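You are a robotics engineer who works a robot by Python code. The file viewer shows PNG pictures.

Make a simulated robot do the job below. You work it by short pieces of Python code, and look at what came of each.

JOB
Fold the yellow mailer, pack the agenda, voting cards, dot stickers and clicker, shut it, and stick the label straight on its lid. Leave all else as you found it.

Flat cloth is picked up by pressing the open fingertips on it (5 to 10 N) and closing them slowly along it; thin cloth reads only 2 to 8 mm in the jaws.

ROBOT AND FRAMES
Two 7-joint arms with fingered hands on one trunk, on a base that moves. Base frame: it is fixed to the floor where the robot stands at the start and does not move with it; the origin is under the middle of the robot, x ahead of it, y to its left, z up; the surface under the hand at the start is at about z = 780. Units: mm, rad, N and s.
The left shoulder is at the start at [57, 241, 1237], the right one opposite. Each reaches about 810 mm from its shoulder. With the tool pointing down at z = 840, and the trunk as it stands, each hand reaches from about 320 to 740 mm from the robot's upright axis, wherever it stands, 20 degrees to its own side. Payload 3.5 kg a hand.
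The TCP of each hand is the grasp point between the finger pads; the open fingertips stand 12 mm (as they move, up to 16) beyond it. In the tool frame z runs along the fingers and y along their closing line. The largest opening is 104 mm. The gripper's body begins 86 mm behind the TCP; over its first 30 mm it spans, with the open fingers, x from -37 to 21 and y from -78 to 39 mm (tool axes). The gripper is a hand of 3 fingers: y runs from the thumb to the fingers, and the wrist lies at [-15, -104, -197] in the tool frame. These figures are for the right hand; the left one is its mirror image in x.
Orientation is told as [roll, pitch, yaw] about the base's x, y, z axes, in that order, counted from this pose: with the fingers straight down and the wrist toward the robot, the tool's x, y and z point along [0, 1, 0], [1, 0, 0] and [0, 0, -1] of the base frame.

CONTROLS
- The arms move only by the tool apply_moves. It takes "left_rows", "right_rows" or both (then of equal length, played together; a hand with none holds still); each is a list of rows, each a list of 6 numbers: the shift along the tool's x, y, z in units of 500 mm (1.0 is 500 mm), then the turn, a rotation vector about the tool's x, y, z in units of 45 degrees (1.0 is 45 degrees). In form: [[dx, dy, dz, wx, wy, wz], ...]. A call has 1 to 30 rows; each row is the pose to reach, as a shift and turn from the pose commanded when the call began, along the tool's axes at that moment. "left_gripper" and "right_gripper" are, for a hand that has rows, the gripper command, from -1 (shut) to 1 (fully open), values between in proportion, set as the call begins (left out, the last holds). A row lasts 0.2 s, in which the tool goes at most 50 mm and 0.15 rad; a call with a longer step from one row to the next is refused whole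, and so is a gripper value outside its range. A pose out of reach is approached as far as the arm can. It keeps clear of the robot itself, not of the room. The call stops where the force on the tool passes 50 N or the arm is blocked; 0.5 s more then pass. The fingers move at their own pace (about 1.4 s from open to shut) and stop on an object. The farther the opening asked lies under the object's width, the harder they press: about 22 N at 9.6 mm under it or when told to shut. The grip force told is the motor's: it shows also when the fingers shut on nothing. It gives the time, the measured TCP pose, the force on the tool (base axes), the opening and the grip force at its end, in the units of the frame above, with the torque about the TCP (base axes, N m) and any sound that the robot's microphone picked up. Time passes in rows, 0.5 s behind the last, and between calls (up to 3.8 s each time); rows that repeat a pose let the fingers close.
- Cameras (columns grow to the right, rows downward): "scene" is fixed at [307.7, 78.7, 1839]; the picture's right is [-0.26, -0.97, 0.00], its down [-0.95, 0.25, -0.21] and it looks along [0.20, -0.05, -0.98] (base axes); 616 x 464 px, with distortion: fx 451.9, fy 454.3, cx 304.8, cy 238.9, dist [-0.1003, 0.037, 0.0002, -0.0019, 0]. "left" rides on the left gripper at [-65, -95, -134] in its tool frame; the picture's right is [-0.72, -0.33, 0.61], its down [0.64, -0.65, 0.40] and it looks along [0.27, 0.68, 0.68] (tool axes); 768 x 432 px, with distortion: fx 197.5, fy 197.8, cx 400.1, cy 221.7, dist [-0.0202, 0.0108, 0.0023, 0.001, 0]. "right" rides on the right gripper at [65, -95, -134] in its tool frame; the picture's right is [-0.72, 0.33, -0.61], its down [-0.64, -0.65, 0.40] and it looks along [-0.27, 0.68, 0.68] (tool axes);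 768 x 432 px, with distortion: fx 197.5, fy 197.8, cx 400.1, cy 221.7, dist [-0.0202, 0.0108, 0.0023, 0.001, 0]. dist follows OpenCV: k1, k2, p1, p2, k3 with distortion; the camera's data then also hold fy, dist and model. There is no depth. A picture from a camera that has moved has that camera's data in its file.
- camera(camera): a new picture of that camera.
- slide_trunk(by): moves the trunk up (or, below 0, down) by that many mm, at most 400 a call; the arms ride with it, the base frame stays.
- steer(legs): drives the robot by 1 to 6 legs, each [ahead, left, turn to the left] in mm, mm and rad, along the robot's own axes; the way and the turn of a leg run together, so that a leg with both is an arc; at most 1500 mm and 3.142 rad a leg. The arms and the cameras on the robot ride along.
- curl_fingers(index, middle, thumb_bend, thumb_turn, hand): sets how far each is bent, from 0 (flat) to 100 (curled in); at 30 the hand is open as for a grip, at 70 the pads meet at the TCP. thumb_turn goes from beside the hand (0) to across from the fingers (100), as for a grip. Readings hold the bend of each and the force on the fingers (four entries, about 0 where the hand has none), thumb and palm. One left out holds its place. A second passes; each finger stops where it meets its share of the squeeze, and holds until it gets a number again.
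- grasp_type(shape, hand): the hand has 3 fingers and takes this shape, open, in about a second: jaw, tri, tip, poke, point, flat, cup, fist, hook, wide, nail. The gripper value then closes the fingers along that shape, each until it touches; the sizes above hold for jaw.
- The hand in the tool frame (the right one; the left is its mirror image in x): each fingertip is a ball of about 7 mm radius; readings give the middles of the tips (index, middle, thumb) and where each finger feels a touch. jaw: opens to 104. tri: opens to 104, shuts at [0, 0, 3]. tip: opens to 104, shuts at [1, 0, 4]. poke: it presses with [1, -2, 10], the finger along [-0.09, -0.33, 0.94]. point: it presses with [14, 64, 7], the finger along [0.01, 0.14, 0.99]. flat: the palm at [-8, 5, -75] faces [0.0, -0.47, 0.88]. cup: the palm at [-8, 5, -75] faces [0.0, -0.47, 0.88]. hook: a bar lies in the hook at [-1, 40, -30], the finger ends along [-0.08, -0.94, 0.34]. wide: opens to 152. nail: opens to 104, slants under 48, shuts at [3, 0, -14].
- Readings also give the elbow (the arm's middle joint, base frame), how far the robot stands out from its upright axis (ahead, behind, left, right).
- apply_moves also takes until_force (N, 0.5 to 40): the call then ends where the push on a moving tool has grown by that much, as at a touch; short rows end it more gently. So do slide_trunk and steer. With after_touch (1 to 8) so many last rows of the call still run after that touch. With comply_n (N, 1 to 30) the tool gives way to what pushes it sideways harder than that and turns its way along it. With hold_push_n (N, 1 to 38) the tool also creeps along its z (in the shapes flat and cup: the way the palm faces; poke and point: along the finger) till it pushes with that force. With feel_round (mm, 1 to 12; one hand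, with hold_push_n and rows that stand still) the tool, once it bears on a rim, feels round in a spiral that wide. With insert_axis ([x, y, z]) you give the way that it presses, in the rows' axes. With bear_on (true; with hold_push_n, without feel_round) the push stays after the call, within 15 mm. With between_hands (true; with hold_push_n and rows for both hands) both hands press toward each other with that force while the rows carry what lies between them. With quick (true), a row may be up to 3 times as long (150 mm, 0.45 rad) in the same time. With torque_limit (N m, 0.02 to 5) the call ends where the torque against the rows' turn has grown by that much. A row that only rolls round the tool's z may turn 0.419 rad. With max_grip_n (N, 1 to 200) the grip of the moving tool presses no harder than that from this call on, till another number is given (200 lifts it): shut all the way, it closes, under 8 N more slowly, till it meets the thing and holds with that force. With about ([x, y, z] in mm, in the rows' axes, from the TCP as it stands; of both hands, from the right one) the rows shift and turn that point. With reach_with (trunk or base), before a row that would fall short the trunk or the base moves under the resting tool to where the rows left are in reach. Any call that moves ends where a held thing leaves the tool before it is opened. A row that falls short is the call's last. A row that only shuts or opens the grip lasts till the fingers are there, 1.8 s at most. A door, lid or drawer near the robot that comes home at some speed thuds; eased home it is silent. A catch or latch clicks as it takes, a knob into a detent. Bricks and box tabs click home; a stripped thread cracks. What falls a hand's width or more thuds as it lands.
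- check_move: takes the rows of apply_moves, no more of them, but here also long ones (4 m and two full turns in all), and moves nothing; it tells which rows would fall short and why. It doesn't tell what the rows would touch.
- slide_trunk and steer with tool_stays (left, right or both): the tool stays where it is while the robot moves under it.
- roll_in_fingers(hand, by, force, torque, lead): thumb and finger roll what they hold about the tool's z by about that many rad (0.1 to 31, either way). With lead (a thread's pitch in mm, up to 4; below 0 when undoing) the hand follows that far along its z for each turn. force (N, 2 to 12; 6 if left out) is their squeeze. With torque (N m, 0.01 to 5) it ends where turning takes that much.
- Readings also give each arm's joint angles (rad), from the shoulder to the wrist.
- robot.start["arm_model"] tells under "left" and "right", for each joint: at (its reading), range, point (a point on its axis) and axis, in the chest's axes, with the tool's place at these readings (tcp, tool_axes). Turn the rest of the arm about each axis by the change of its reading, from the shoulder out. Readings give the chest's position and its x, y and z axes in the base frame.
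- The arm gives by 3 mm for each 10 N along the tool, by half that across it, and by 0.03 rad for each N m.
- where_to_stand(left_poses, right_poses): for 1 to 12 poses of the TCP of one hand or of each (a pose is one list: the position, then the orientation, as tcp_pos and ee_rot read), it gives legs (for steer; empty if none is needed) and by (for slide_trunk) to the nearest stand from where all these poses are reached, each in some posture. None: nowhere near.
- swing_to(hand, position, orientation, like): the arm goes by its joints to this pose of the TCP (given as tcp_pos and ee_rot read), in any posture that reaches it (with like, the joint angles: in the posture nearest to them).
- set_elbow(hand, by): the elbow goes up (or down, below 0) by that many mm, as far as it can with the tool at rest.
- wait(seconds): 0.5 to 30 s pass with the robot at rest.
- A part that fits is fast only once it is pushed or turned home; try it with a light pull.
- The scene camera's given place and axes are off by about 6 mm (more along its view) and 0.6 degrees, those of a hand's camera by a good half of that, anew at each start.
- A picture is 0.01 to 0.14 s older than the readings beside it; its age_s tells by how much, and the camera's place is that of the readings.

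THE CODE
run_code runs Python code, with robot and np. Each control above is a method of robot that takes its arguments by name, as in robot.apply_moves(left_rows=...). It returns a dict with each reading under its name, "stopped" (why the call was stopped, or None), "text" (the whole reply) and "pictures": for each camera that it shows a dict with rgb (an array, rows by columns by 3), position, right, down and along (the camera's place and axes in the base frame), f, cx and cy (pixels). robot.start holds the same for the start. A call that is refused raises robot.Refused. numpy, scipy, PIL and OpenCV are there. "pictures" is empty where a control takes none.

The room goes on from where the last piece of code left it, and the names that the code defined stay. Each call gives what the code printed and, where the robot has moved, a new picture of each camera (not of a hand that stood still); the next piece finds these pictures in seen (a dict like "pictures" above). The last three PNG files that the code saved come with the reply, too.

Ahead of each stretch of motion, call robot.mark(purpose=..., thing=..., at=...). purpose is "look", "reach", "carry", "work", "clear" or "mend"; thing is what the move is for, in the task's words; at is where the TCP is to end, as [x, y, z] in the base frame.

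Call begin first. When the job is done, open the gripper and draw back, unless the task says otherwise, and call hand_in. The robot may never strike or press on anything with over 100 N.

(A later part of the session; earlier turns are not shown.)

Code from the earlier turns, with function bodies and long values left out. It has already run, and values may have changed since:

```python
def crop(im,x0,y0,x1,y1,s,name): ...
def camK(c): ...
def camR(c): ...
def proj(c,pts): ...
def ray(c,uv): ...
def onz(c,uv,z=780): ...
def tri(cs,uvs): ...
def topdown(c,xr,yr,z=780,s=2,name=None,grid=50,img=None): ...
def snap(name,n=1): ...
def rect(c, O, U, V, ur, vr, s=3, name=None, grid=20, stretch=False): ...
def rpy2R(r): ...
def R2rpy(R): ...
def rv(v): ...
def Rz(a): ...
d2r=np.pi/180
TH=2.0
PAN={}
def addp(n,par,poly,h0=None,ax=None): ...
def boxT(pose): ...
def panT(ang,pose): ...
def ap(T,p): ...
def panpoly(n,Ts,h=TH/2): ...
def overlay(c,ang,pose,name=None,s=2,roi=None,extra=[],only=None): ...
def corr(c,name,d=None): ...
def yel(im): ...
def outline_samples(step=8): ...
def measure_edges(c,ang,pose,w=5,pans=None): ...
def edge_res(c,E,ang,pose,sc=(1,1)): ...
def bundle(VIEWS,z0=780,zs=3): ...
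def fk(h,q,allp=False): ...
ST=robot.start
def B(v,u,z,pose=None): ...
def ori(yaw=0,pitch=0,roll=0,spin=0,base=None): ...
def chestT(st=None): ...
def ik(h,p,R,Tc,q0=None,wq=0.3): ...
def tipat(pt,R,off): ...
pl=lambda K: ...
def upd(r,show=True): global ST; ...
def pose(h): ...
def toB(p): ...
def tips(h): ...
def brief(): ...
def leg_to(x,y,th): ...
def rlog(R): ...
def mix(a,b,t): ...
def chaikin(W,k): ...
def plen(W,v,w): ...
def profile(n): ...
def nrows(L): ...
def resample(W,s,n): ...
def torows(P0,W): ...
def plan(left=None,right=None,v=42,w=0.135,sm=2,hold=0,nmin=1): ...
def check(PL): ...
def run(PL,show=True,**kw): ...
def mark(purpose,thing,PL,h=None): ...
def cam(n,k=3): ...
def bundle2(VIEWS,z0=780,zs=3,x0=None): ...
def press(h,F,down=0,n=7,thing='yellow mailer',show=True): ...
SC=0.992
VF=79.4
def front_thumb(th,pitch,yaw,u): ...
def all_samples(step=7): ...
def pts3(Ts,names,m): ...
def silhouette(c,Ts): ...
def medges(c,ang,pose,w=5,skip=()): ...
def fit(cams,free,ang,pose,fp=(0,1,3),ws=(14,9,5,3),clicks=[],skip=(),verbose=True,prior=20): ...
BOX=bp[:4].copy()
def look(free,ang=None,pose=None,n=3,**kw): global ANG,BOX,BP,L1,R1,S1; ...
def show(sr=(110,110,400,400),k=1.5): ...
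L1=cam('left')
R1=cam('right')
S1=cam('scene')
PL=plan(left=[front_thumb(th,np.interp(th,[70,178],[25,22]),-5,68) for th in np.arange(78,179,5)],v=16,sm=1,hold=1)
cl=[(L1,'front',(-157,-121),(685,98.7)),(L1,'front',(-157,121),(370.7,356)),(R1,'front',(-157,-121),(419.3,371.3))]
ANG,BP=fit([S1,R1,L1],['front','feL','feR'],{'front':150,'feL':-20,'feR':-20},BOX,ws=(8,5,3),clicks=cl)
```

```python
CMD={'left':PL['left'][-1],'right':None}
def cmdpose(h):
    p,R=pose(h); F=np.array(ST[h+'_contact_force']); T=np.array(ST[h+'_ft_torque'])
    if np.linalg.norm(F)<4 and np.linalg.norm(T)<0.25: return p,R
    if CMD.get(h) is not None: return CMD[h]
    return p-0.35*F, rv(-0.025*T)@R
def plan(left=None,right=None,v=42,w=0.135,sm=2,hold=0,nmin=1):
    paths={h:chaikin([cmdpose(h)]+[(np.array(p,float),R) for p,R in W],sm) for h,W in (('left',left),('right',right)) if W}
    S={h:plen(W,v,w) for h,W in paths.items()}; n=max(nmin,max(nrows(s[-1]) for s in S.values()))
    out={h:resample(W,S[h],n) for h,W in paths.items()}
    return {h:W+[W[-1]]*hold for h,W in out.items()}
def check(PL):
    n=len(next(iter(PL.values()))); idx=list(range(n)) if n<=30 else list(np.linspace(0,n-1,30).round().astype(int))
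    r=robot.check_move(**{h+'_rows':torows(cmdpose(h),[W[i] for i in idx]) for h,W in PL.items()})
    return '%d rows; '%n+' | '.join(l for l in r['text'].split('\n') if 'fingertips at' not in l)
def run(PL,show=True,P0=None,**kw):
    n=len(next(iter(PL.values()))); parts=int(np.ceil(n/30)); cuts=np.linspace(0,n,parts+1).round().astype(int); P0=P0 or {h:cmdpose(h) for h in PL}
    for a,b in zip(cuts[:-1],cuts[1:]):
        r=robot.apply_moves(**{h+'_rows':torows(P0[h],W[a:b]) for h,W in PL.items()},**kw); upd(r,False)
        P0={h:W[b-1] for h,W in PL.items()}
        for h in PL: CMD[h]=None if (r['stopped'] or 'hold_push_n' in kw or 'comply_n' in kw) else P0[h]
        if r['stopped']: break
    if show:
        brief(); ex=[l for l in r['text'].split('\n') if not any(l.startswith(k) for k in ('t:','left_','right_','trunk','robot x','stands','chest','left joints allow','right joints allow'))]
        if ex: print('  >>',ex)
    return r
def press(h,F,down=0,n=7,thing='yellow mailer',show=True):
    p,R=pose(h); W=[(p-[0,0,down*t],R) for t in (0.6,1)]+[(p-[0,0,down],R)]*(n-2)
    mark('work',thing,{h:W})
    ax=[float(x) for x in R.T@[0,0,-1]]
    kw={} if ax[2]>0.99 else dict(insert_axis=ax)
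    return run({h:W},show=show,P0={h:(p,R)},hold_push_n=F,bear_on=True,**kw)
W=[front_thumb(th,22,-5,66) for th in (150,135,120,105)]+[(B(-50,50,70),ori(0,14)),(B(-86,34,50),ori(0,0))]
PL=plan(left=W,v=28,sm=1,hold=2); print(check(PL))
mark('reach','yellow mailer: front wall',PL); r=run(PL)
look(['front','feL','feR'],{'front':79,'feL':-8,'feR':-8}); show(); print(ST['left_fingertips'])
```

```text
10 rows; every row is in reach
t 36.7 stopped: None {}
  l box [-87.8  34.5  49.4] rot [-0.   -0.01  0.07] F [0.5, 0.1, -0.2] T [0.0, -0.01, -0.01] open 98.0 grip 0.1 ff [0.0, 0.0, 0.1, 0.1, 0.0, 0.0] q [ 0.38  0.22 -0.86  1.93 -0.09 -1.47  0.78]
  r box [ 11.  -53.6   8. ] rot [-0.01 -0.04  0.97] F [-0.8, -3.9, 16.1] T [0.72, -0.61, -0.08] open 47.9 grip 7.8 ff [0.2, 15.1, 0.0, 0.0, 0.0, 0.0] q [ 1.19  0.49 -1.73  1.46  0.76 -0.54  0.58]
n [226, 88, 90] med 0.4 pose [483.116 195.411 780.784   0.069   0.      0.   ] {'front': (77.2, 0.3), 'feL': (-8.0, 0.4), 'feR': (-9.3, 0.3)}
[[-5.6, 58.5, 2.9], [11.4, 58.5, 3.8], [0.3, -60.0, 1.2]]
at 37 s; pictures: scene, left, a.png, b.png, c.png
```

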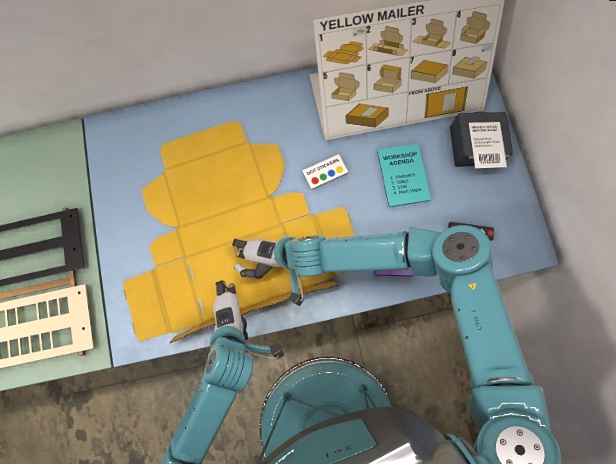

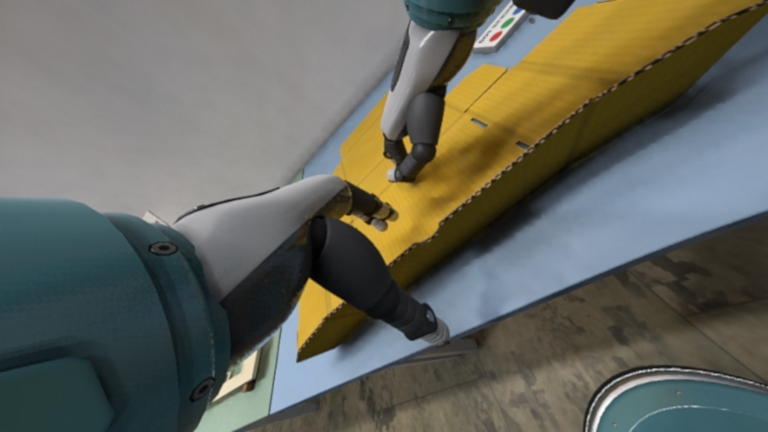

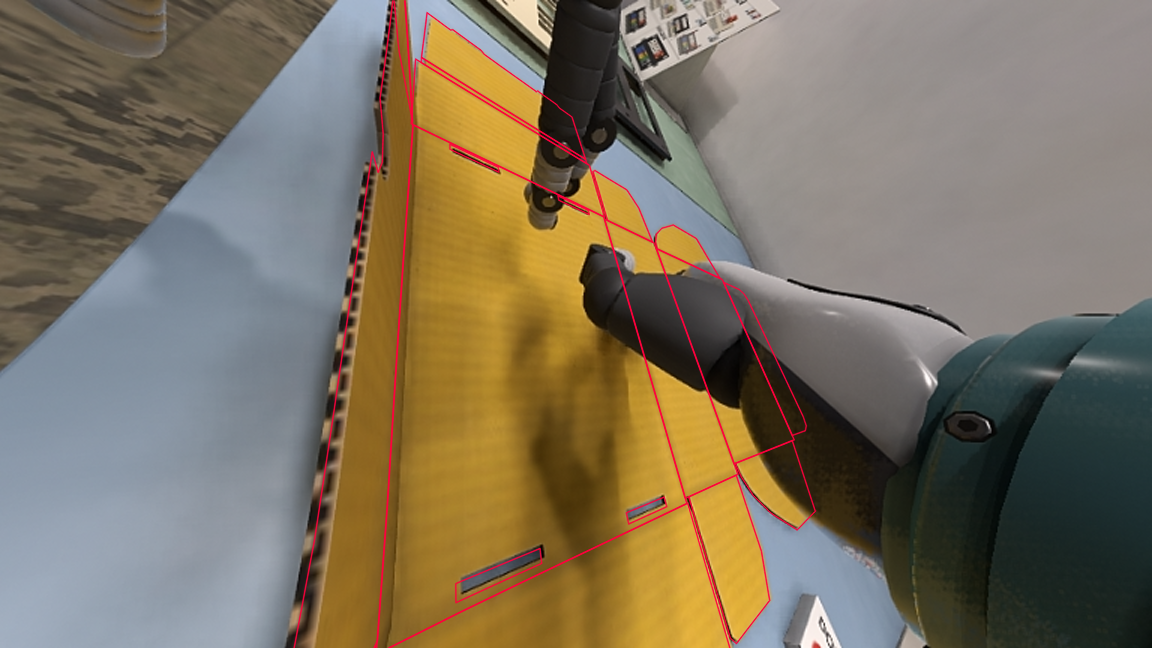

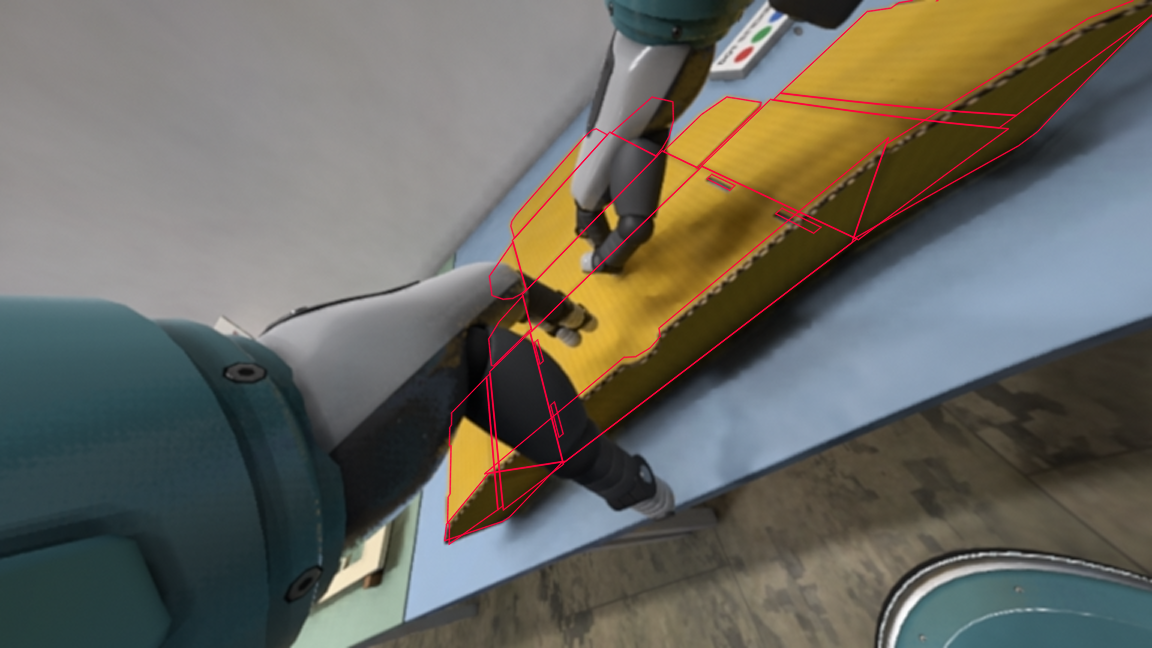

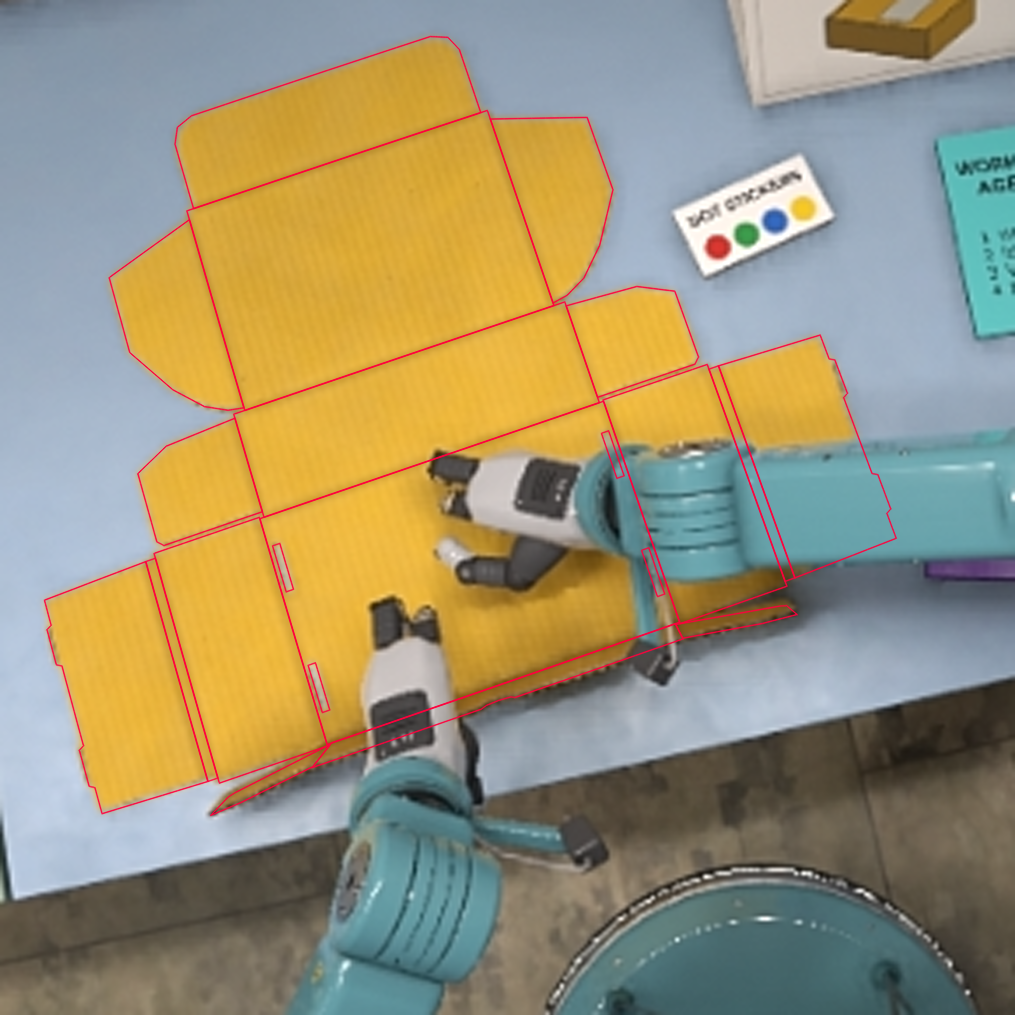

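```python
def chain(pts,step=9):
    out=[]
    for a,b in zip(pts[:-1],pts[1:]):
        a=np.array(a,float);b=np.array(b,float); n=max(1,int(np.linalg.norm(b[:3]-a[:3])/step))
        out+=[a+(b-a)*i/n for i in range(n)]
    return out+[np.array(pts[-1],float)]
def handmodel(h,shape):
    P={}
    if shape in('two','open'):
        P['index']=chain([(12,33,-77,10),(9,53,-34,9),(7,60,-9,7.5),(6,59,3,7)]); P['middle']=chain([(-13,35,-79,10),(-12,56,-34,9),(-11,61,-9,7.5),(-11,59,4,7)])
    else:
        P['index']=chain([(12,33,-77,10),(9,36,-31,9),(7,21,-7,7.5),(6,7,4,7)]); P['middle']=chain([(-13,35,-79,10),(-12,38,-31,9),(-11,22,-7,7.5),(-11,7,4,7)])
    P['thumb']=chain({'two':[(12,-28,-92,16),(42,-11,-67,11),(46,22,-53,8.5),(38,42,-49,7)],'open':[(6,-22,-86,16),(3,-37,-50,12),(1,-49,-15,8.5),(0,-59,2,7.5)],'shut':[(6,-22,-86,16),(3,-33,-47,12),(1,-21,-13,8.5),(0,-8,3,7.5)]}[shape])
    P['palm']=chain([(-15,24,-82,13),(-19,-45,-113,19)],14)+chain([(7,24,-82,13),(2,-45,-113,19)],14)
    P['wrist']=chain([(-15,-62,-138,35),(-15,-104,-197,43)],25)
    P['cam']=chain([(15,-72,-145,8),(60,-100,-150,8)],15)+[np.array([69,-104,-144,21.])]
    S=np.concatenate([np.array(v) for v in P.values()]); N=np.concatenate([[k]*len(v) for k,v in P.items()])
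    if h=='left': S[:,0]*=-1
    return S,N
def polyd(q,P):
    a=q; b=np.roll(q,-1,0); d=b-a; t=np.clip(np.einsum('ijk,jk->ij',P[:,None,:2]-a,d)/(d*d).sum(1),0,1)
    e=np.linalg.norm(P[:,None,:2]-(a+t[...,None]*d),axis=2).min(1)
    y=P[:,1:2];x=P[:,0:1]; c=((a[:,1]>y)!=(b[:,1]>y))&(x<a[:,0]+(y-a[:,1])*d[:,0]/np.where(d[:,1]==0,1e-9,d[:,1]))
    return np.hypot(np.where(c.sum(1)%2==1,0,e),P[:,2]-TH/2)-TH/2
def clear(h,shape,p,R,ang,bp=None,pans=None):
    S,N=handmodel(h,shape); W=p+S[:,:3]@R.T; Ts=panT(ang,BOX if bp is None else bp); out={}
    for n in (pans or PAN): out[n]=polyd(PAN[n]['poly'],ap(np.linalg.inv(Ts[n]),W))-S[:,3]
    out['table']=W[:,2]-BOX[2]-S[:,3]
    return out,N
def rep(h,shape,p,R,ang,bp=None,lim=6):
    o,N=clear(h,shape,p,R,ang,bp); return {f'{n}/{k}':round(float(d[N==k].min()),1) for n,d in o.items() for k in dict.fromkeys(N) if d[N==k].min()<lim}
def onpanel(n,m,off,ang,bp=None):
    return ap(panT(ang,BOX if bp is None else bp)[n],[m[0],m[1],TH/2+off])
GOAL=np.array([440,195,BOX[2],0.186])
Tc=chestT(); q=np.array(ST['right_joint angles'])
def hd(th,yaw,pitch,roll,spin,r=98,u=-95,bp=GOAL):
    R=ori(yaw,pitch,roll,spin,base=bp[3]); return tipat(onpanel('back',(VF+r,u),-9,{'back':th},bp),R,[-2.5,59,3.5]),R
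for th,yaw,roll,spin in ((12,0,78,55),(25,5,78,50),(45,12,76,40),(70,18,72,20),(90,20,68,5),(115,25,55,-5),(140,35,35,-10)):
    p,R=hd(th,yaw,0,roll,spin); q,e,el,w=ik('right',p,R,Tc,q)
    print(th,round(e,1),q.round(2),toB(el).round(),rep('right','two',p,R,{**ANG,'back':th},GOAL))
```

```text
12 0.0 [ 0.89  0.34 -0.84  0.82  1.61 -0.83  1.1 ] [-190. -343.  264.] {'lid/index': -4.7, 'lid/middle': 1.6, 'wingR/index': -6.9, 'wingR/middle': -7.7, 'table/middle': 0.7}
25 0.0 [ 0.85  0.35 -0.73  0.88  1.57 -0.92  0.98] [-196. -350.  260.] {'lid/index': -4.3, 'lid/middle': 2.2, 'wingR/index': -9.1, 'wingR/middle': -7.7}
45 0.0 [ 0.78  0.41 -0.65  1.04  1.57 -0.98  0.79] [-210. -370.  251.] {'lid/index': -3.5, 'lid/middle': 1.9, 'wingR/index': -9.3, 'wingR/middle': -8.6, 'wingR/thumb': 5.8}
70 0.0 [ 0.61  0.45 -0.48  1.21  1.64 -1.01  0.35] [-246. -388.  227.] {'lid/index': 0.4, 'lid/middle': 1.6, 'wingR/index': -9.6, 'wingR/middle': -5.1, 'wingR/thumb': -5.8, 'wingR/palm': -2.4}
90 0.0 [ 0.48  0.44 -0.36  1.29  1.7  -1.06 -0.  ] [-276. -391.  209.] {'lid/index': 0.8, 'lid/middle': 1.2, 'wingR/index': -1.8, 'wingR/middle': 4.2, 'wingR/thumb': -7.4, 'wingR/palm': -11.5}
115 0.0 [ 0.42  0.51 -0.39  1.44  1.66 -1.08 -0.21] [-293. -414.  210.] {'lid/index': 1.7, 'lid/middle': 0.3, 'wingR/thumb': -8.9, 'wingR/palm': 3.3}
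140 0.0 [ 0.46  0.64 -0.56  1.58  1.53 -1.06 -0.34] [-287. -442.  230.] {'lid/index': 1.8, 'lid/middle': 0.2}
at 37 s; pictures: none, as the robot has not moved
```

```python
from scipy.optimize import minimize
def hd2(th,R,r=96,u=-95,bp=GOAL):
    Ts=panT({'back':th},bp); n=Ts['back'][:3,2]
    offs=[np.array([6,59,3.]),np.array([-11,59,4.])]; c=np.mean(offs,0); dn=max((R@(o-c))@n for o in offs)
    return tipat(onpanel('back',(VF+r,u),-8-dn,{'back':th},bp),R,c)
q=np.array(ST['right_joint angles']); Rp=ori(0,0,78,55,base=0.186); SOL={}
for th in (25,40,55,70,85,100,115,130,142):
    def cost(x):
        R=rv(x)@Rp; p=hd2(th,R); o,N=clear('right','two',p,R,{**ANG,'back':th},GOAL,['wingR','beR','lid','tuck','back','sideR','feR'])
        c=0
        for n,d in o.items():
            m=np.where((N=='index')|(N=='middle'),0 if n in('lid','back') else 3,8); c+=np.sum(np.clip(m-d,0,None)**2)
        w=p+R@[-15,-104,-197]; sh=ap(Tc,[20,-240.5,0])
        return c+300*x@x+0.3*max(0,np.linalg.norm(w-sh)-535)**2+0.05*max(0,w[2]-990)**2
    s_=minimize(cost,np.zeros(3),method='Powell',options=dict(xtol=1e-2,ftol=1e-3)); Rp=rv(s_.x)@Rp; p=hd2(th,Rp); SOL[th]=Rp
    q,e,el,w=ik('right',p,Rp,Tc,q); Rb=Rz(-0.186)@Rp
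    print(th,round(e,1),q.round(2),'y',Rb[:,1].round(2),'z',Rb[:,2].round(2),'wrist',ap(np.linalg.inv(boxT(GOAL)),w).round(),rep('right','two',p,Rp,{**ANG,'back':th},GOAL,4))
```

```text
25 0.0 [ 0.82  0.47 -0.99  1.3   0.92 -0.69  1.69] y [ 0.73 -0.39 -0.56] z [ 0.11  0.88 -0.46] wrist [  21. -212.  208.] {'lid/index': -5.6, 'lid/middle': -1.8, 'wingR/index': -3.1, 'wingR/middle': -7.2}
40 0.0 [ 0.62  0.29 -0.89  1.55 -0.04 -1.03  2.25] y [ 0.64 -0.71 -0.28] z [ 0.46  0.66 -0.6 ] wrist [ -46. -114.  212.] {'lid/index': -7.9, 'lid/middle': -5.2, 'wingR/index': 2.1, 'wingR/middle': -2.3}
55 0.0 [ 0.49 -0.01 -0.77  1.47 -0.58 -1.28  2.35] y [ 0.41 -0.9  -0.14] z [ 0.68  0.4  -0.61] wrist [-70. -30. 211.] {'lid/index': -6.1, 'lid/middle': -5.5, 'wingR/middle': 0.9}
70 0.0 [ 0.52 -0.11 -0.81  1.39 -0.72 -1.46  2.35] y [ 0.31 -0.95 -0.01] z [ 0.7   0.23 -0.68] wrist [-77.  11. 216.] {'lid/index': -5.3, 'lid/middle': -5.6, 'wingR/middle': 2.4}
85 0.0 [ 0.42 -0.13 -0.85  1.39 -0.97 -1.44  2.53] y [ 0.24 -0.97  0.05] z [ 0.82  0.18 -0.55] wrist [-111.   26.  188.] {'lid/index': -3.4, 'lid/middle': -5.8, 'wingR/middle': 3.3}
100 0.0 [ 0.34 -0.14 -0.9   1.28 -1.26 -1.41  2.86] y [ 0.18 -0.98  0.09] z [ 0.93  0.14 -0.33] wrist [-146.   36.  137.] {'lid/index': -3.7, 'lid/middle': -5.7}
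115 33.5 [ 0.18 -0.19 -0.78  1.31 -1.57 -1.3   2.95] y [ 0.12 -0.99  0.11] z [ 0.99  0.11 -0.08] wrist [-174.   32.  118.] {'front/palm': -4.1, 'front/wrist': -25.2, 'lid/index': -3.8, 'lid/middle': -5.6}
130 83.8 [-0.07 -0.24 -0.6   1.64 -1.57 -0.96  2.95] y [ 0.2  -0.97 -0.14] z [0.96 0.17 0.21] wrist [-203.   -2.  155.] {'front/thumb': -0.3, 'front/palm': -16.2, 'front/wrist': 2.4, 'lid/index': -4.0, 'lid/middle': -5.3}
142 116.0 [-0.32 -0.35 -0.29  1.89 -1.14 -0.35  2.95] y [ 0.3  -0.81 -0.5 ] z [0.89 0.05 0.45] wrist [-224.  -80.  158.] {'front/thumb': -6.8, 'front/palm': -15.1, 'lid/index': -5.9, 'lid/middle': -4.3, 'wingR/index': 2.0}
at 37 s; pictures: none, as the robot has not moved
```

```python
def polyds(q,P,depth=45):
    Q=P.copy(); Q[:,2]=np.where(P[:,2]>TH/2,TH/2+np.clip(P[:,2]-depth,0,None),P[:,2]); d=polyd(q,Q)
    Q0=P.copy();Q0[:,2]=TH/2
    ins=polyd(q,Q0)<-TH/2+1e-6
    a=q; dd=np.roll(q,-1,0)-a; t=np.clip(np.einsum('ijk,jk->ij',P[:,None,:2]-a,dd)/(dd*dd).sum(1),0,1)
    e=np.linalg.norm(P[:,None,:2]-(a+t[...,None]*dd),axis=2).min(1)
    return np.where(ins&(P[:,2]>TH/2)&(P[:,2]<depth),-np.minimum(e,P[:,2]),d)
OUTL=np.array([(80,-121),(84,-192),(88,-196),(138,-196),(150,-172),(153,-121),(157,-113),(160,-124),(168,-139),(187,-157),(223,-179),(281,-179),(303,-113),(379,-108),(379,108),(80,121)])*SC
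S_,N_=handmodel('right','two'); fing=(N_=='index')|(N_=='middle')
q=np.array(ST['right_joint angles']); Rp=ori(0,0,78,55,base=0.186); SOL={}
for th in (25,40,55,70,85,100,115,130,142):
    Ti=np.linalg.inv(panT({'back':th},GOAL)['back'])
    def cost(x):
        R=rv(x)@Rp; p=hd2(th,R,u=-98); W=p+S_[:,:3]@R.T; d=polyds(OUTL,ap(Ti,W))-S_[:,3]
        c=np.sum(np.clip(np.where(fing,-1,6)-d,0,None)**2)+np.sum(np.clip(BOX[2]+S_[:,3]+np.where(fing,2,12)-W[:,2],0,None)**2)
        w=p+R@[-15,-104,-197]; sh=ap(Tc,[20,-240.5,0])
        return c+200*x@x+0.3*max(0,np.linalg.norm(w-sh)-545)**2+0.05*max(0,w[2]-990)**2+0.05*max(0,880-w[2])**2
    s_=minimize(cost,np.zeros(3),method='Nelder-Mead',options=dict(initial_simplex=np.r_[np.zeros((1,3)),0.2*np.eye(3)],xatol=3e-3,fatol=.1)); Rp=rv(s_.x)@Rp; p=hd2(th,Rp,u=-98); SOL[th]=Rp
    q,e,el,w=ik('right',p,Rp,Tc,q); Rb=Rz(-0.186)@Rp
    print(th,round(s_.fun),round(e,1),q.round(2),'y',Rb[:,1].round(2),'z',Rb[:,2].round(2),'wrist',ap(np.linalg.inv(boxT(GOAL)),w).round(),rep('right','two',p,Rp,{**ANG,'back':th},GOAL,4))
```

```text
25 1212 0.0 [ 1.29  0.38 -1.69  0.77 -0.79  0.7  -0.66] y [-0.45  0.15 -0.88] z [ 0.68  0.7  -0.23] wrist [ 102. -254.  225.] {'back/middle': -2.0, 'lid/index': 3.2, 'lid/middle': -5.7, 'beR/index': 3.8, 'beR/middle': 3.8, 'wingR/index': -8.1, 'wingR/middle': -3.3}
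40 362 0.0 [ 1.11  0.45 -1.32  0.79 -0.83  0.84 -1.07] y [-0.31  0.22 -0.93] z [0.56 0.83 0.01] wrist [  90. -293.  207.] {'back/middle': -2.0, 'lid/middle': -6.6, 'beR/middle': 0.4, 'wingR/index': -5.5, 'wingR/middle': -7.5, 'wingR/thumb': 3.3}
55 118 0.0 [ 0.96  0.51 -1.08  0.88 -0.83  0.9  -1.51] y [-0.04  0.25 -0.97] z [0.37 0.9  0.22] wrist [  67. -316.  186.] {'back/middle': -1.4, 'lid/middle': -3.2, 'beR/middle': -2.2, 'wingR/index': 2.0, 'wingR/middle': -7.1}
70 37 0.0 [ 0.82  0.51 -0.86  0.91 -0.85  1.01 -1.92] y [ 0.23  0.31 -0.92] z [0.14 0.93 0.34] wrist [  48. -332.  166.] {'back/middle': 0.9, 'lid/middle': 0.0, 'beR/middle': -1.4, 'wingR/middle': -3.8}
85 6 0.0 [ 0.8   0.52 -0.81  0.92 -0.89  1.13 -2.03] y [ 0.28  0.33 -0.9 ] z [-0.01  0.94  0.35] wrist [  47. -340.  169.] {'back/middle': 3.3, 'lid/middle': -0.0, 'beR/middle': 3.1, 'wingR/middle': -2.3}
100 2 0.0 [ 0.79  0.54 -0.82  0.97 -0.9   1.2  -2.06] y [ 0.27  0.35 -0.9 ] z [-0.11  0.94  0.33] wrist [  43. -343.  174.] {'lid/middle': 0.0, 'wingR/middle': -1.5}
115 1 0.0 [ 0.77  0.59 -0.83  1.06 -0.92  1.21 -2.07] y [ 0.27  0.35 -0.9 ] z [-0.18  0.94  0.31] wrist [  33. -343.  177.] {'lid/middle': -0.3, 'wingR/middle': -1.3}
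130 1 0.0 [ 0.74  0.63 -0.86  1.15 -0.96  1.2  -2.07] y [ 0.28  0.32 -0.91] z [-0.24  0.94  0.26] wrist [  20. -340.  177.] {'lid/middle': -1.0, 'wingR/middle': -1.2}
142 1 0.0 [ 0.71  0.66 -0.87  1.21 -1.    1.18 -2.07] y [ 0.29  0.29 -0.91] z [-0.27  0.94  0.21] wrist [  10. -336.  176.] {'lid/middle': -1.5, 'wingR/middle': -1.4}
at 37 s; pictures: none, as the robot has not moved
```

```python
def hd3(th,yaw,roll,spin,r=97,u=-100,bp=GOAL):
    R=ori(yaw,0,roll,spin,base=bp[3]); return hd2(th,R,r,u,bp),R
def minwing(p,R,th,bp=GOAL):
    S,N=handmodel('right','open'); k=(N=='index')|(N=='middle'); W=(p+S[:,:3]@R.T)[k]
    for a in range(0,60,2):
        Ti=np.linalg.inv(panT({'back':th,'wingR':a},bp)['wingR'])
        if (polyds(PAN['wingR']['poly'],ap(Ti,W))-S[k,3]).min()>-1: return a
q=np.array(ST['right_joint angles'])
TAB=[(10,0,80,60),(25,0,82,55),(45,5,82,45),(70,10,78,32),(90,12,72,22),(115,15,65,15),(140,18,58,8)]
for th,yaw,roll,spin in TAB:
    p,R=hd3(th,yaw,roll,spin); q,e,el,w=ik('right',p,R,Tc,q); a=minwing(p,R,th)
    print(th,round(e,1),q.round(2),'wing',a,ap(np.linalg.inv(boxT(GOAL)),w).round(),rep('right','open',p,R,{**ANG,'back':th,'wingR':a},GOAL,8))
RLh=ori(0,0,base=GOAL[3])
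for th in (130,135,140): print(th,rep('left','open',B(-83,25,11,GOAL),RLh,{**ANG,'back':th,'front':85},GOAL,8))
```

```text
Traceback (most recent call last):
  File "code30", line 13, in <module>
    print(th,round(e,1),q.round(2),'wing',a,ap(np.linalg.inv(boxT(GOAL)),w).round(),rep('right','open',p,R,{**ANG,'back':th,'wingR':a},GOAL,8))
                                                                                    ~~~^^^^^^^^^^^^^^^^^^^^^^^^^^^^^^^^^^^^^^^^^^^^^^^^^^^^^^^
  File "code27", line 32, in rep
    o,N=clear(h,shape,p,R,ang,bp); return {f'{n}/{k}':round(float(d[N==k].min()),1) for n,d in o.items() for k in dict.fromkeys(N) if d[N==k].min()<lim}
        ~~~~~^^^^^^^^^^^^^^^^^^^^
  File "code27", line 27, in clear
    S,N=handmodel(h,shape); W=p+S[:,:3]@R.T; Ts=panT(ang,BOX if bp is None else bp); out={}
                                                ~~~~^^^^^^^^^^^^^^^^^^^^^^^^^^^^^^^
  File "code5", line 34, in panT
    R=rv(p['ax']*ang.get(n,0)*d2r); T=np.eye(4); T[:3,:3]=R; T[:3,3]=p['h0']-R@p['h0']; Ts[n]=Ts[p['par']]@T
         ~~~~~~~^~~~~~~~~~~~~
TypeError: unsupported operand type(s) for *: 'float' and 'NoneType'
at 37 s; pictures: none, as the robot has not moved
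```

```python
def minwing(p,R,th,bp=GOAL):
    S,N=handmodel('right','open'); k=(N=='index')|(N=='middle'); W=(p+S[:,:3]@R.T)[k]
    for a in range(0,60,2):
        Ti=np.linalg.inv(panT({'back':th,'wingR':a},bp)['wingR'])
        if (polyds(PAN['wingR']['poly'],ap(Ti,W))-S[k,3]).min()>-3.5: return a
    return 60
q=np.array(ST['right_joint angles'])
TAB=[(10,0,86,70),(25,0,88,62),(45,5,86,50),(70,10,80,34),(90,12,72,22),(115,15,65,15),(140,18,58,8)]
for th,yaw,roll,spin in TAB:
    p,R=hd3(th,yaw,roll,spin,u=-104); q,e,el,w=ik('right',p,R,Tc,q); a=minwing(p,R,th)
    print(th,round(e,1),q.round(2),'wing',a,ap(np.linalg.inv(boxT(GOAL)),w).round(),rep('right','open',p,R,{**ANG,'back':th,'wingR':a},GOAL,8))
RLh=ori(0,0,base=GOAL[3])
for th in (130,135,140): print(th,rep('left','open',B(-83,25,11,GOAL),RLh,{**ANG,'back':th,'front':85},GOAL,8))
```

```text
10 5.5 [ 1.09  0.15 -0.72  0.2   1.74 -1.1   0.92] wing 22 [ 102. -292.  175.] {'lid/index': 0.0, 'lid/middle': 3.0, 'beR/middle': 5.9, 'wingR/index': -2.8, 'wingR/middle': 4.5, 'table/index': 4.2, 'table/middle': -2.9}
25 0.0 [ 0.88  0.3  -0.6   0.7   1.64 -1.05  1.04] wing 20 [  83. -300.  180.] {'back/middle': 7.9, 'lid/index': 0.0, 'lid/middle': 0.9, 'beR/middle': 6.8, 'wingR/index': -2.1, 'wingR/middle': 2.9}
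45 0.0 [ 0.74  0.39 -0.54  1.01  1.6  -1.02  0.97] wing 16 [  57. -305.  194.] {'back/middle': 7.4, 'lid/index': 1.4, 'lid/middle': 0.0, 'wingR/index': -2.8, 'wingR/middle': 2.6}
70 0.0 [ 0.57  0.48 -0.48  1.32  1.56 -0.96  0.79] wing 10 [  13. -310.  203.] {'back/middle': 7.7, 'lid/index': 3.8, 'lid/middle': -0.0, 'wingR/index': -1.7, 'wingR/middle': 1.5, 'wingR/palm': -0.9}
90 0.0 [ 0.44  0.55 -0.45  1.53  1.51 -0.89  0.63] wing 2 [ -26. -308.  207.] {'lid/index': 5.4, 'lid/middle': 0.0, 'wingR/index': -1.9, 'wingR/middle': -0.6, 'wingR/palm': -8.6}
115 0.0 [ 0.33  0.61 -0.45  1.68  1.47 -0.85  0.51] wing 0 [ -62. -309.  206.] {'lid/middle': 0.0, 'wingR/middle': 1.2, 'wingR/thumb': -0.4, 'wingR/palm': 2.4}
140 0.0 [ 0.23  0.65 -0.44  1.74  1.47 -0.82  0.28] wing 0 [ -91. -311.  189.] {'lid/middle': 0.0, 'wingR/middle': 0.9, 'wingR/thumb': -9.9}
130 {'floor/index': -1.0, 'floor/middle': -2.0, 'table/index': 1.0, 'table/middle': 0.0, 'table/thumb': 1.5}
135 {'floor/index': -1.0, 'floor/middle': -2.0, 'table/index': 1.0, 'table/middle': 0.0, 'table/thumb': 1.5}
140 {'floor/index': -1.0, 'floor/middle': -2.0, 'lid/index': 5.5, 'lid/middle': 2.7, 'lid/palm': 4.5, 'tuck/wrist': -17.6, 'table/index': 1.0, 'table/middle': 0.0, 'table/thumb': 1.5}
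at 37 s; pictures: none, as the robot has not moved
```

```python
pl_,Rl_=pose('left')
Rm=ori(10,0,45,10,base=0.186)
PL=plan(left=[(B(-89,34,49),ori(0,0))],right=[(B(18,-65,90),ori(48,0)),(B(40,-190,140),ori(30,0,20)),(B(70,-250,140,GOAL),Rm)],hold=1)
print(check(PL)); mark('reach','yellow mailer: front wall',PL)
r=run(PL,left_gripper=-1,max_grip_n=20)
print(ST['left_fingertips'],ST['left_bend'])
look(['front','feL','feR'],{'front':85}); show()
```

```text
13 rows; every row is in reach
t 40.6 stopped: None {}
  l box [-86.   33.5  49.6] rot [ 0.   -0.    0.07] F [0.2, 0.1, -0.2] T [-0.04, -0.01, 0.08] open 0.0 grip 20.4 ff [8.8, 1.8, 0.0, 0.1, 10.2, 0.1] q [ 0.38  0.22 -0.86  1.93 -0.1  -1.48  0.78]
  r box [  55.8 -241.1  138.7] rot [0.77 0.14 0.24] F [-0.4, 0.4, -0.3] T [0.0, -0.02, -0.04] open 47.9 grip 0.0 ff [0.0, 0.1, 0.0, 0.0, 0.0, 0.0] q [ 1.17  1.08 -1.44  1.52  1.98 -0.52  0.29]
[[-6.4, 4.2, 4.3], [11.2, 5.2, 2.7], [0.0, -9.3, 3.0]] [70.0, 71.0, 68.0, 100.0]
n [236, 185, 135] med 0.57 pose [481.689 195.543 780.784   0.068   0.      0.   ] {'front': (78.9, 0.1), 'feL': (-7.1, 0.3), 'feR': (-8.9, 0.2)}
at 41 s; pictures: scene, right, left, a.png, b.png, c.png
```

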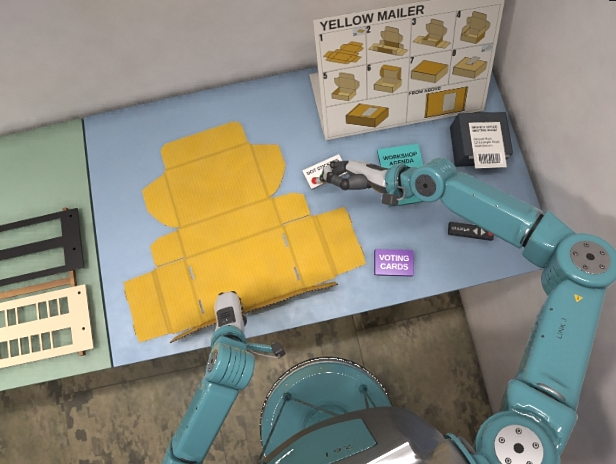

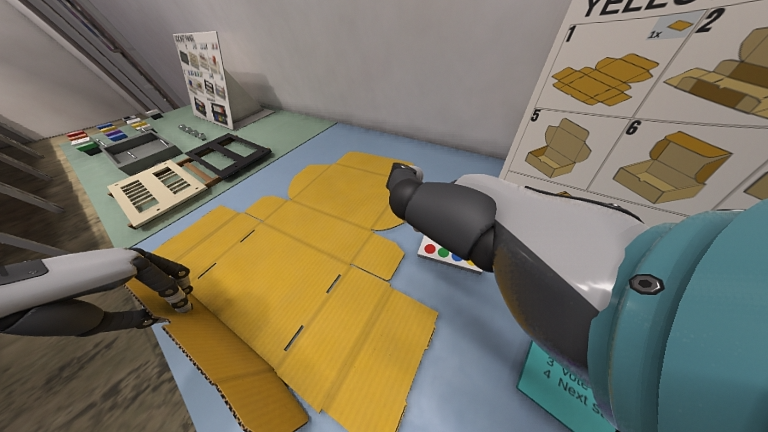

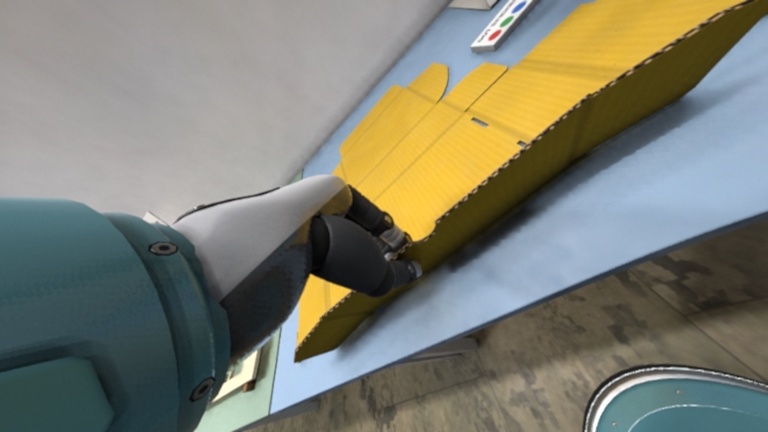

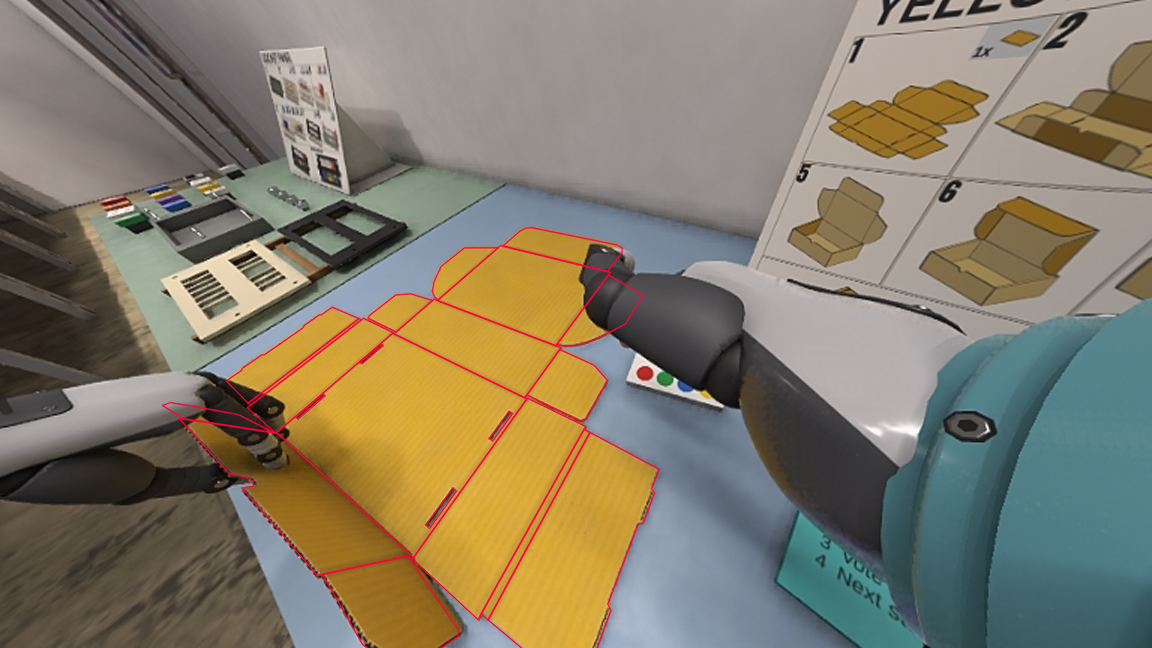

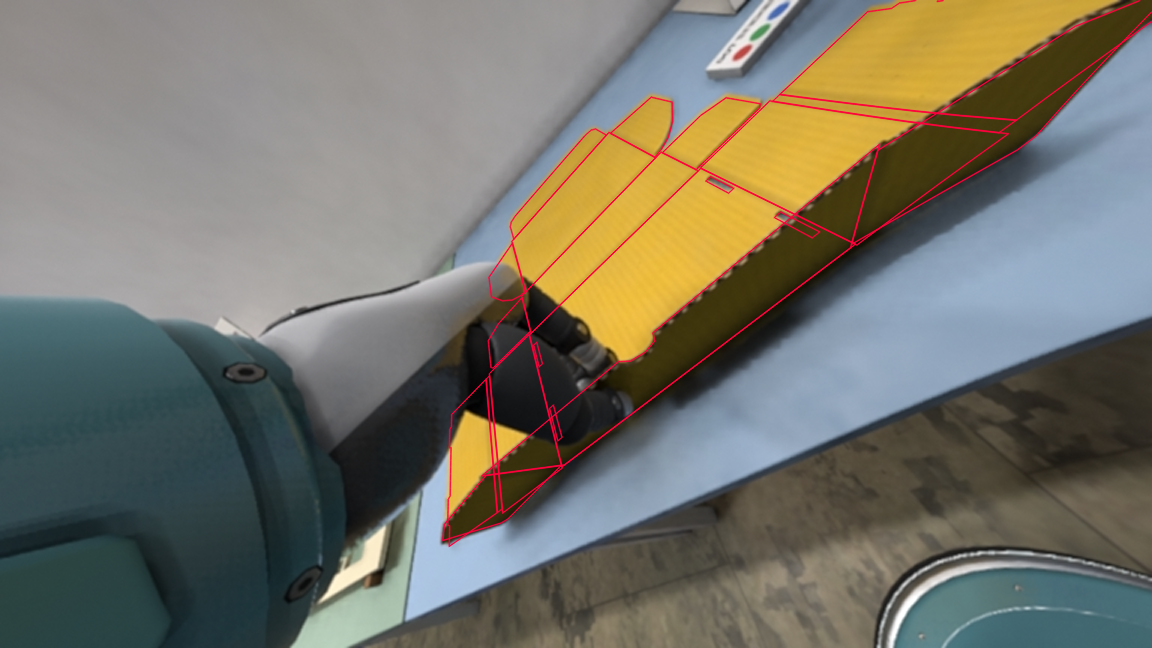

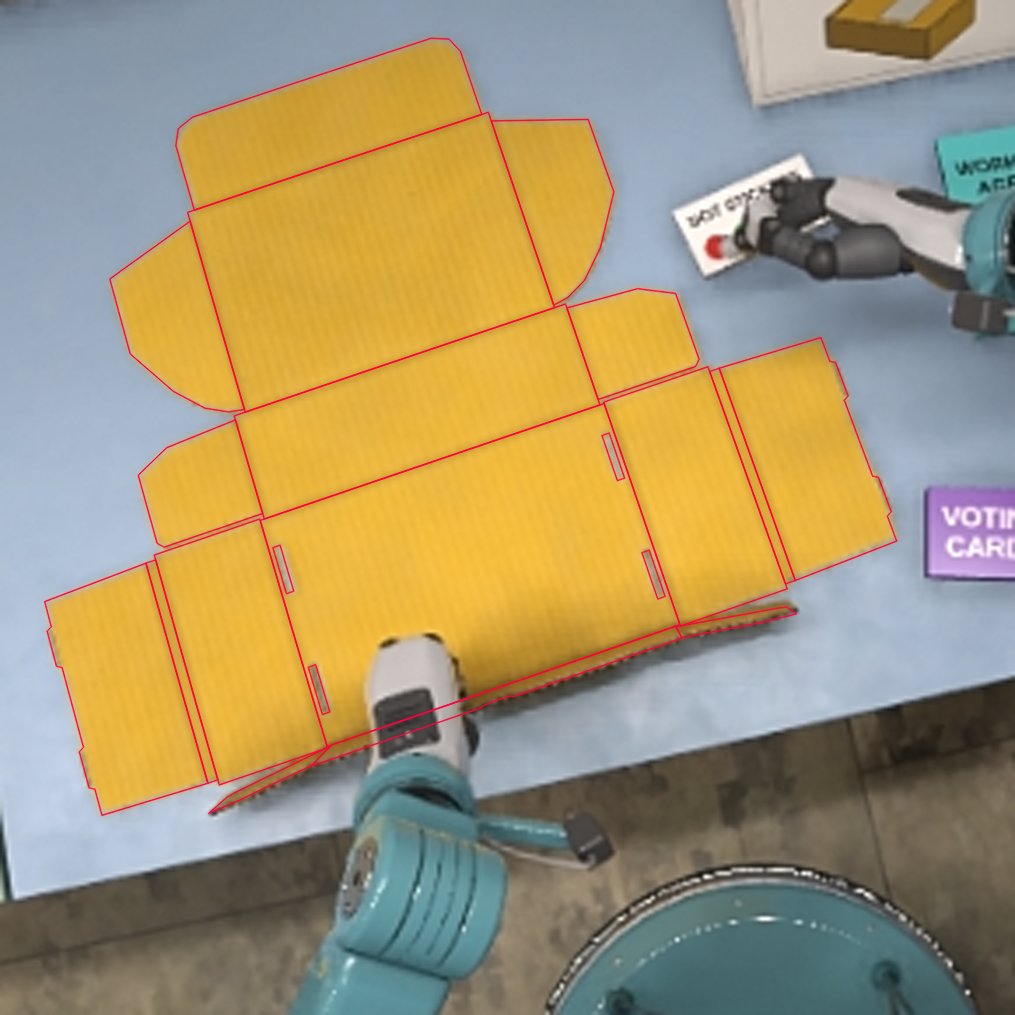

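```python
SITEMS=cam('scene',10); RITEMS=cam('right',5)
GOAL=np.array([438,195,BOX[2],0.186])
p0,R0_=pose('left'); pb=toB(p0); Rrel=Rz(-BOX[3])@R0_
def carry(bp,dz,roll): return B(pb[0],pb[1],pb[2]+dz,bp), Rz(bp[3])@rv([roll*d2r,0,0])@Rrel
mid=BOX+(GOAL-BOX)*0.25
Rpre=ori(-12,0,84,62,base=GOAL[3])
PL=plan(left=[carry(mid,35,-3),carry(GOAL,68,-8)],right=[(tipat(B(172,-232,34,GOAL),Rpre,[-2.5,59,3.5]),Rpre)],v=25,hold=1)
print(check(PL)); mark('carry','yellow mailer',PL)
r=run(PL,right_gripper=1)
look(['front','back','lid'],{'front':85,'back':3,'lid':2},pose=np.r_[GOAL+[-8,-5,57,0],-8*d2r,7*d2r],fp=(0,1,2,3,4,5),ws=(20,14,9,5,3)); show()
```

```text
13 rows; every row is in reach
t 43.7 stopped: None {}
  l box [-134.1   26.1  115.8] rot [-0.13  0.    0.18] F [0.4, 0.7, -0.5] T [0.07, -0.01, 0.0] open 0.0 grip 20.3 ff [12.5, 6.7, 0.0, 0.0, 19.0, 0.0] q [ 0.31  0.21 -0.83  2.24 -0.11 -1.72  0.87]
  r box [ 129.8 -201.7   88.1] rot [ 1.36  1.07 -0.21] F [0.0, -0.3, 0.3] T [0.04, -0.01, 0.01] open 101.0 grip 0.1 ff [0.1, 0.1, 0.0, 0.1, 0.0, 0.0] q [ 1.08  0.73 -1.44  0.95  2.45 -0.65  1.  ]
n [247, 120, 133] med 0.39 pose [426.36  180.515 834.931   0.084  -0.062   0.157] {'front': (97.9, 2.7), 'back': (0.1, 0.5), 'lid': (2.8, 0.4)}
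at 44 s; pictures: scene, right, left, a.png, b.png, c.png
```

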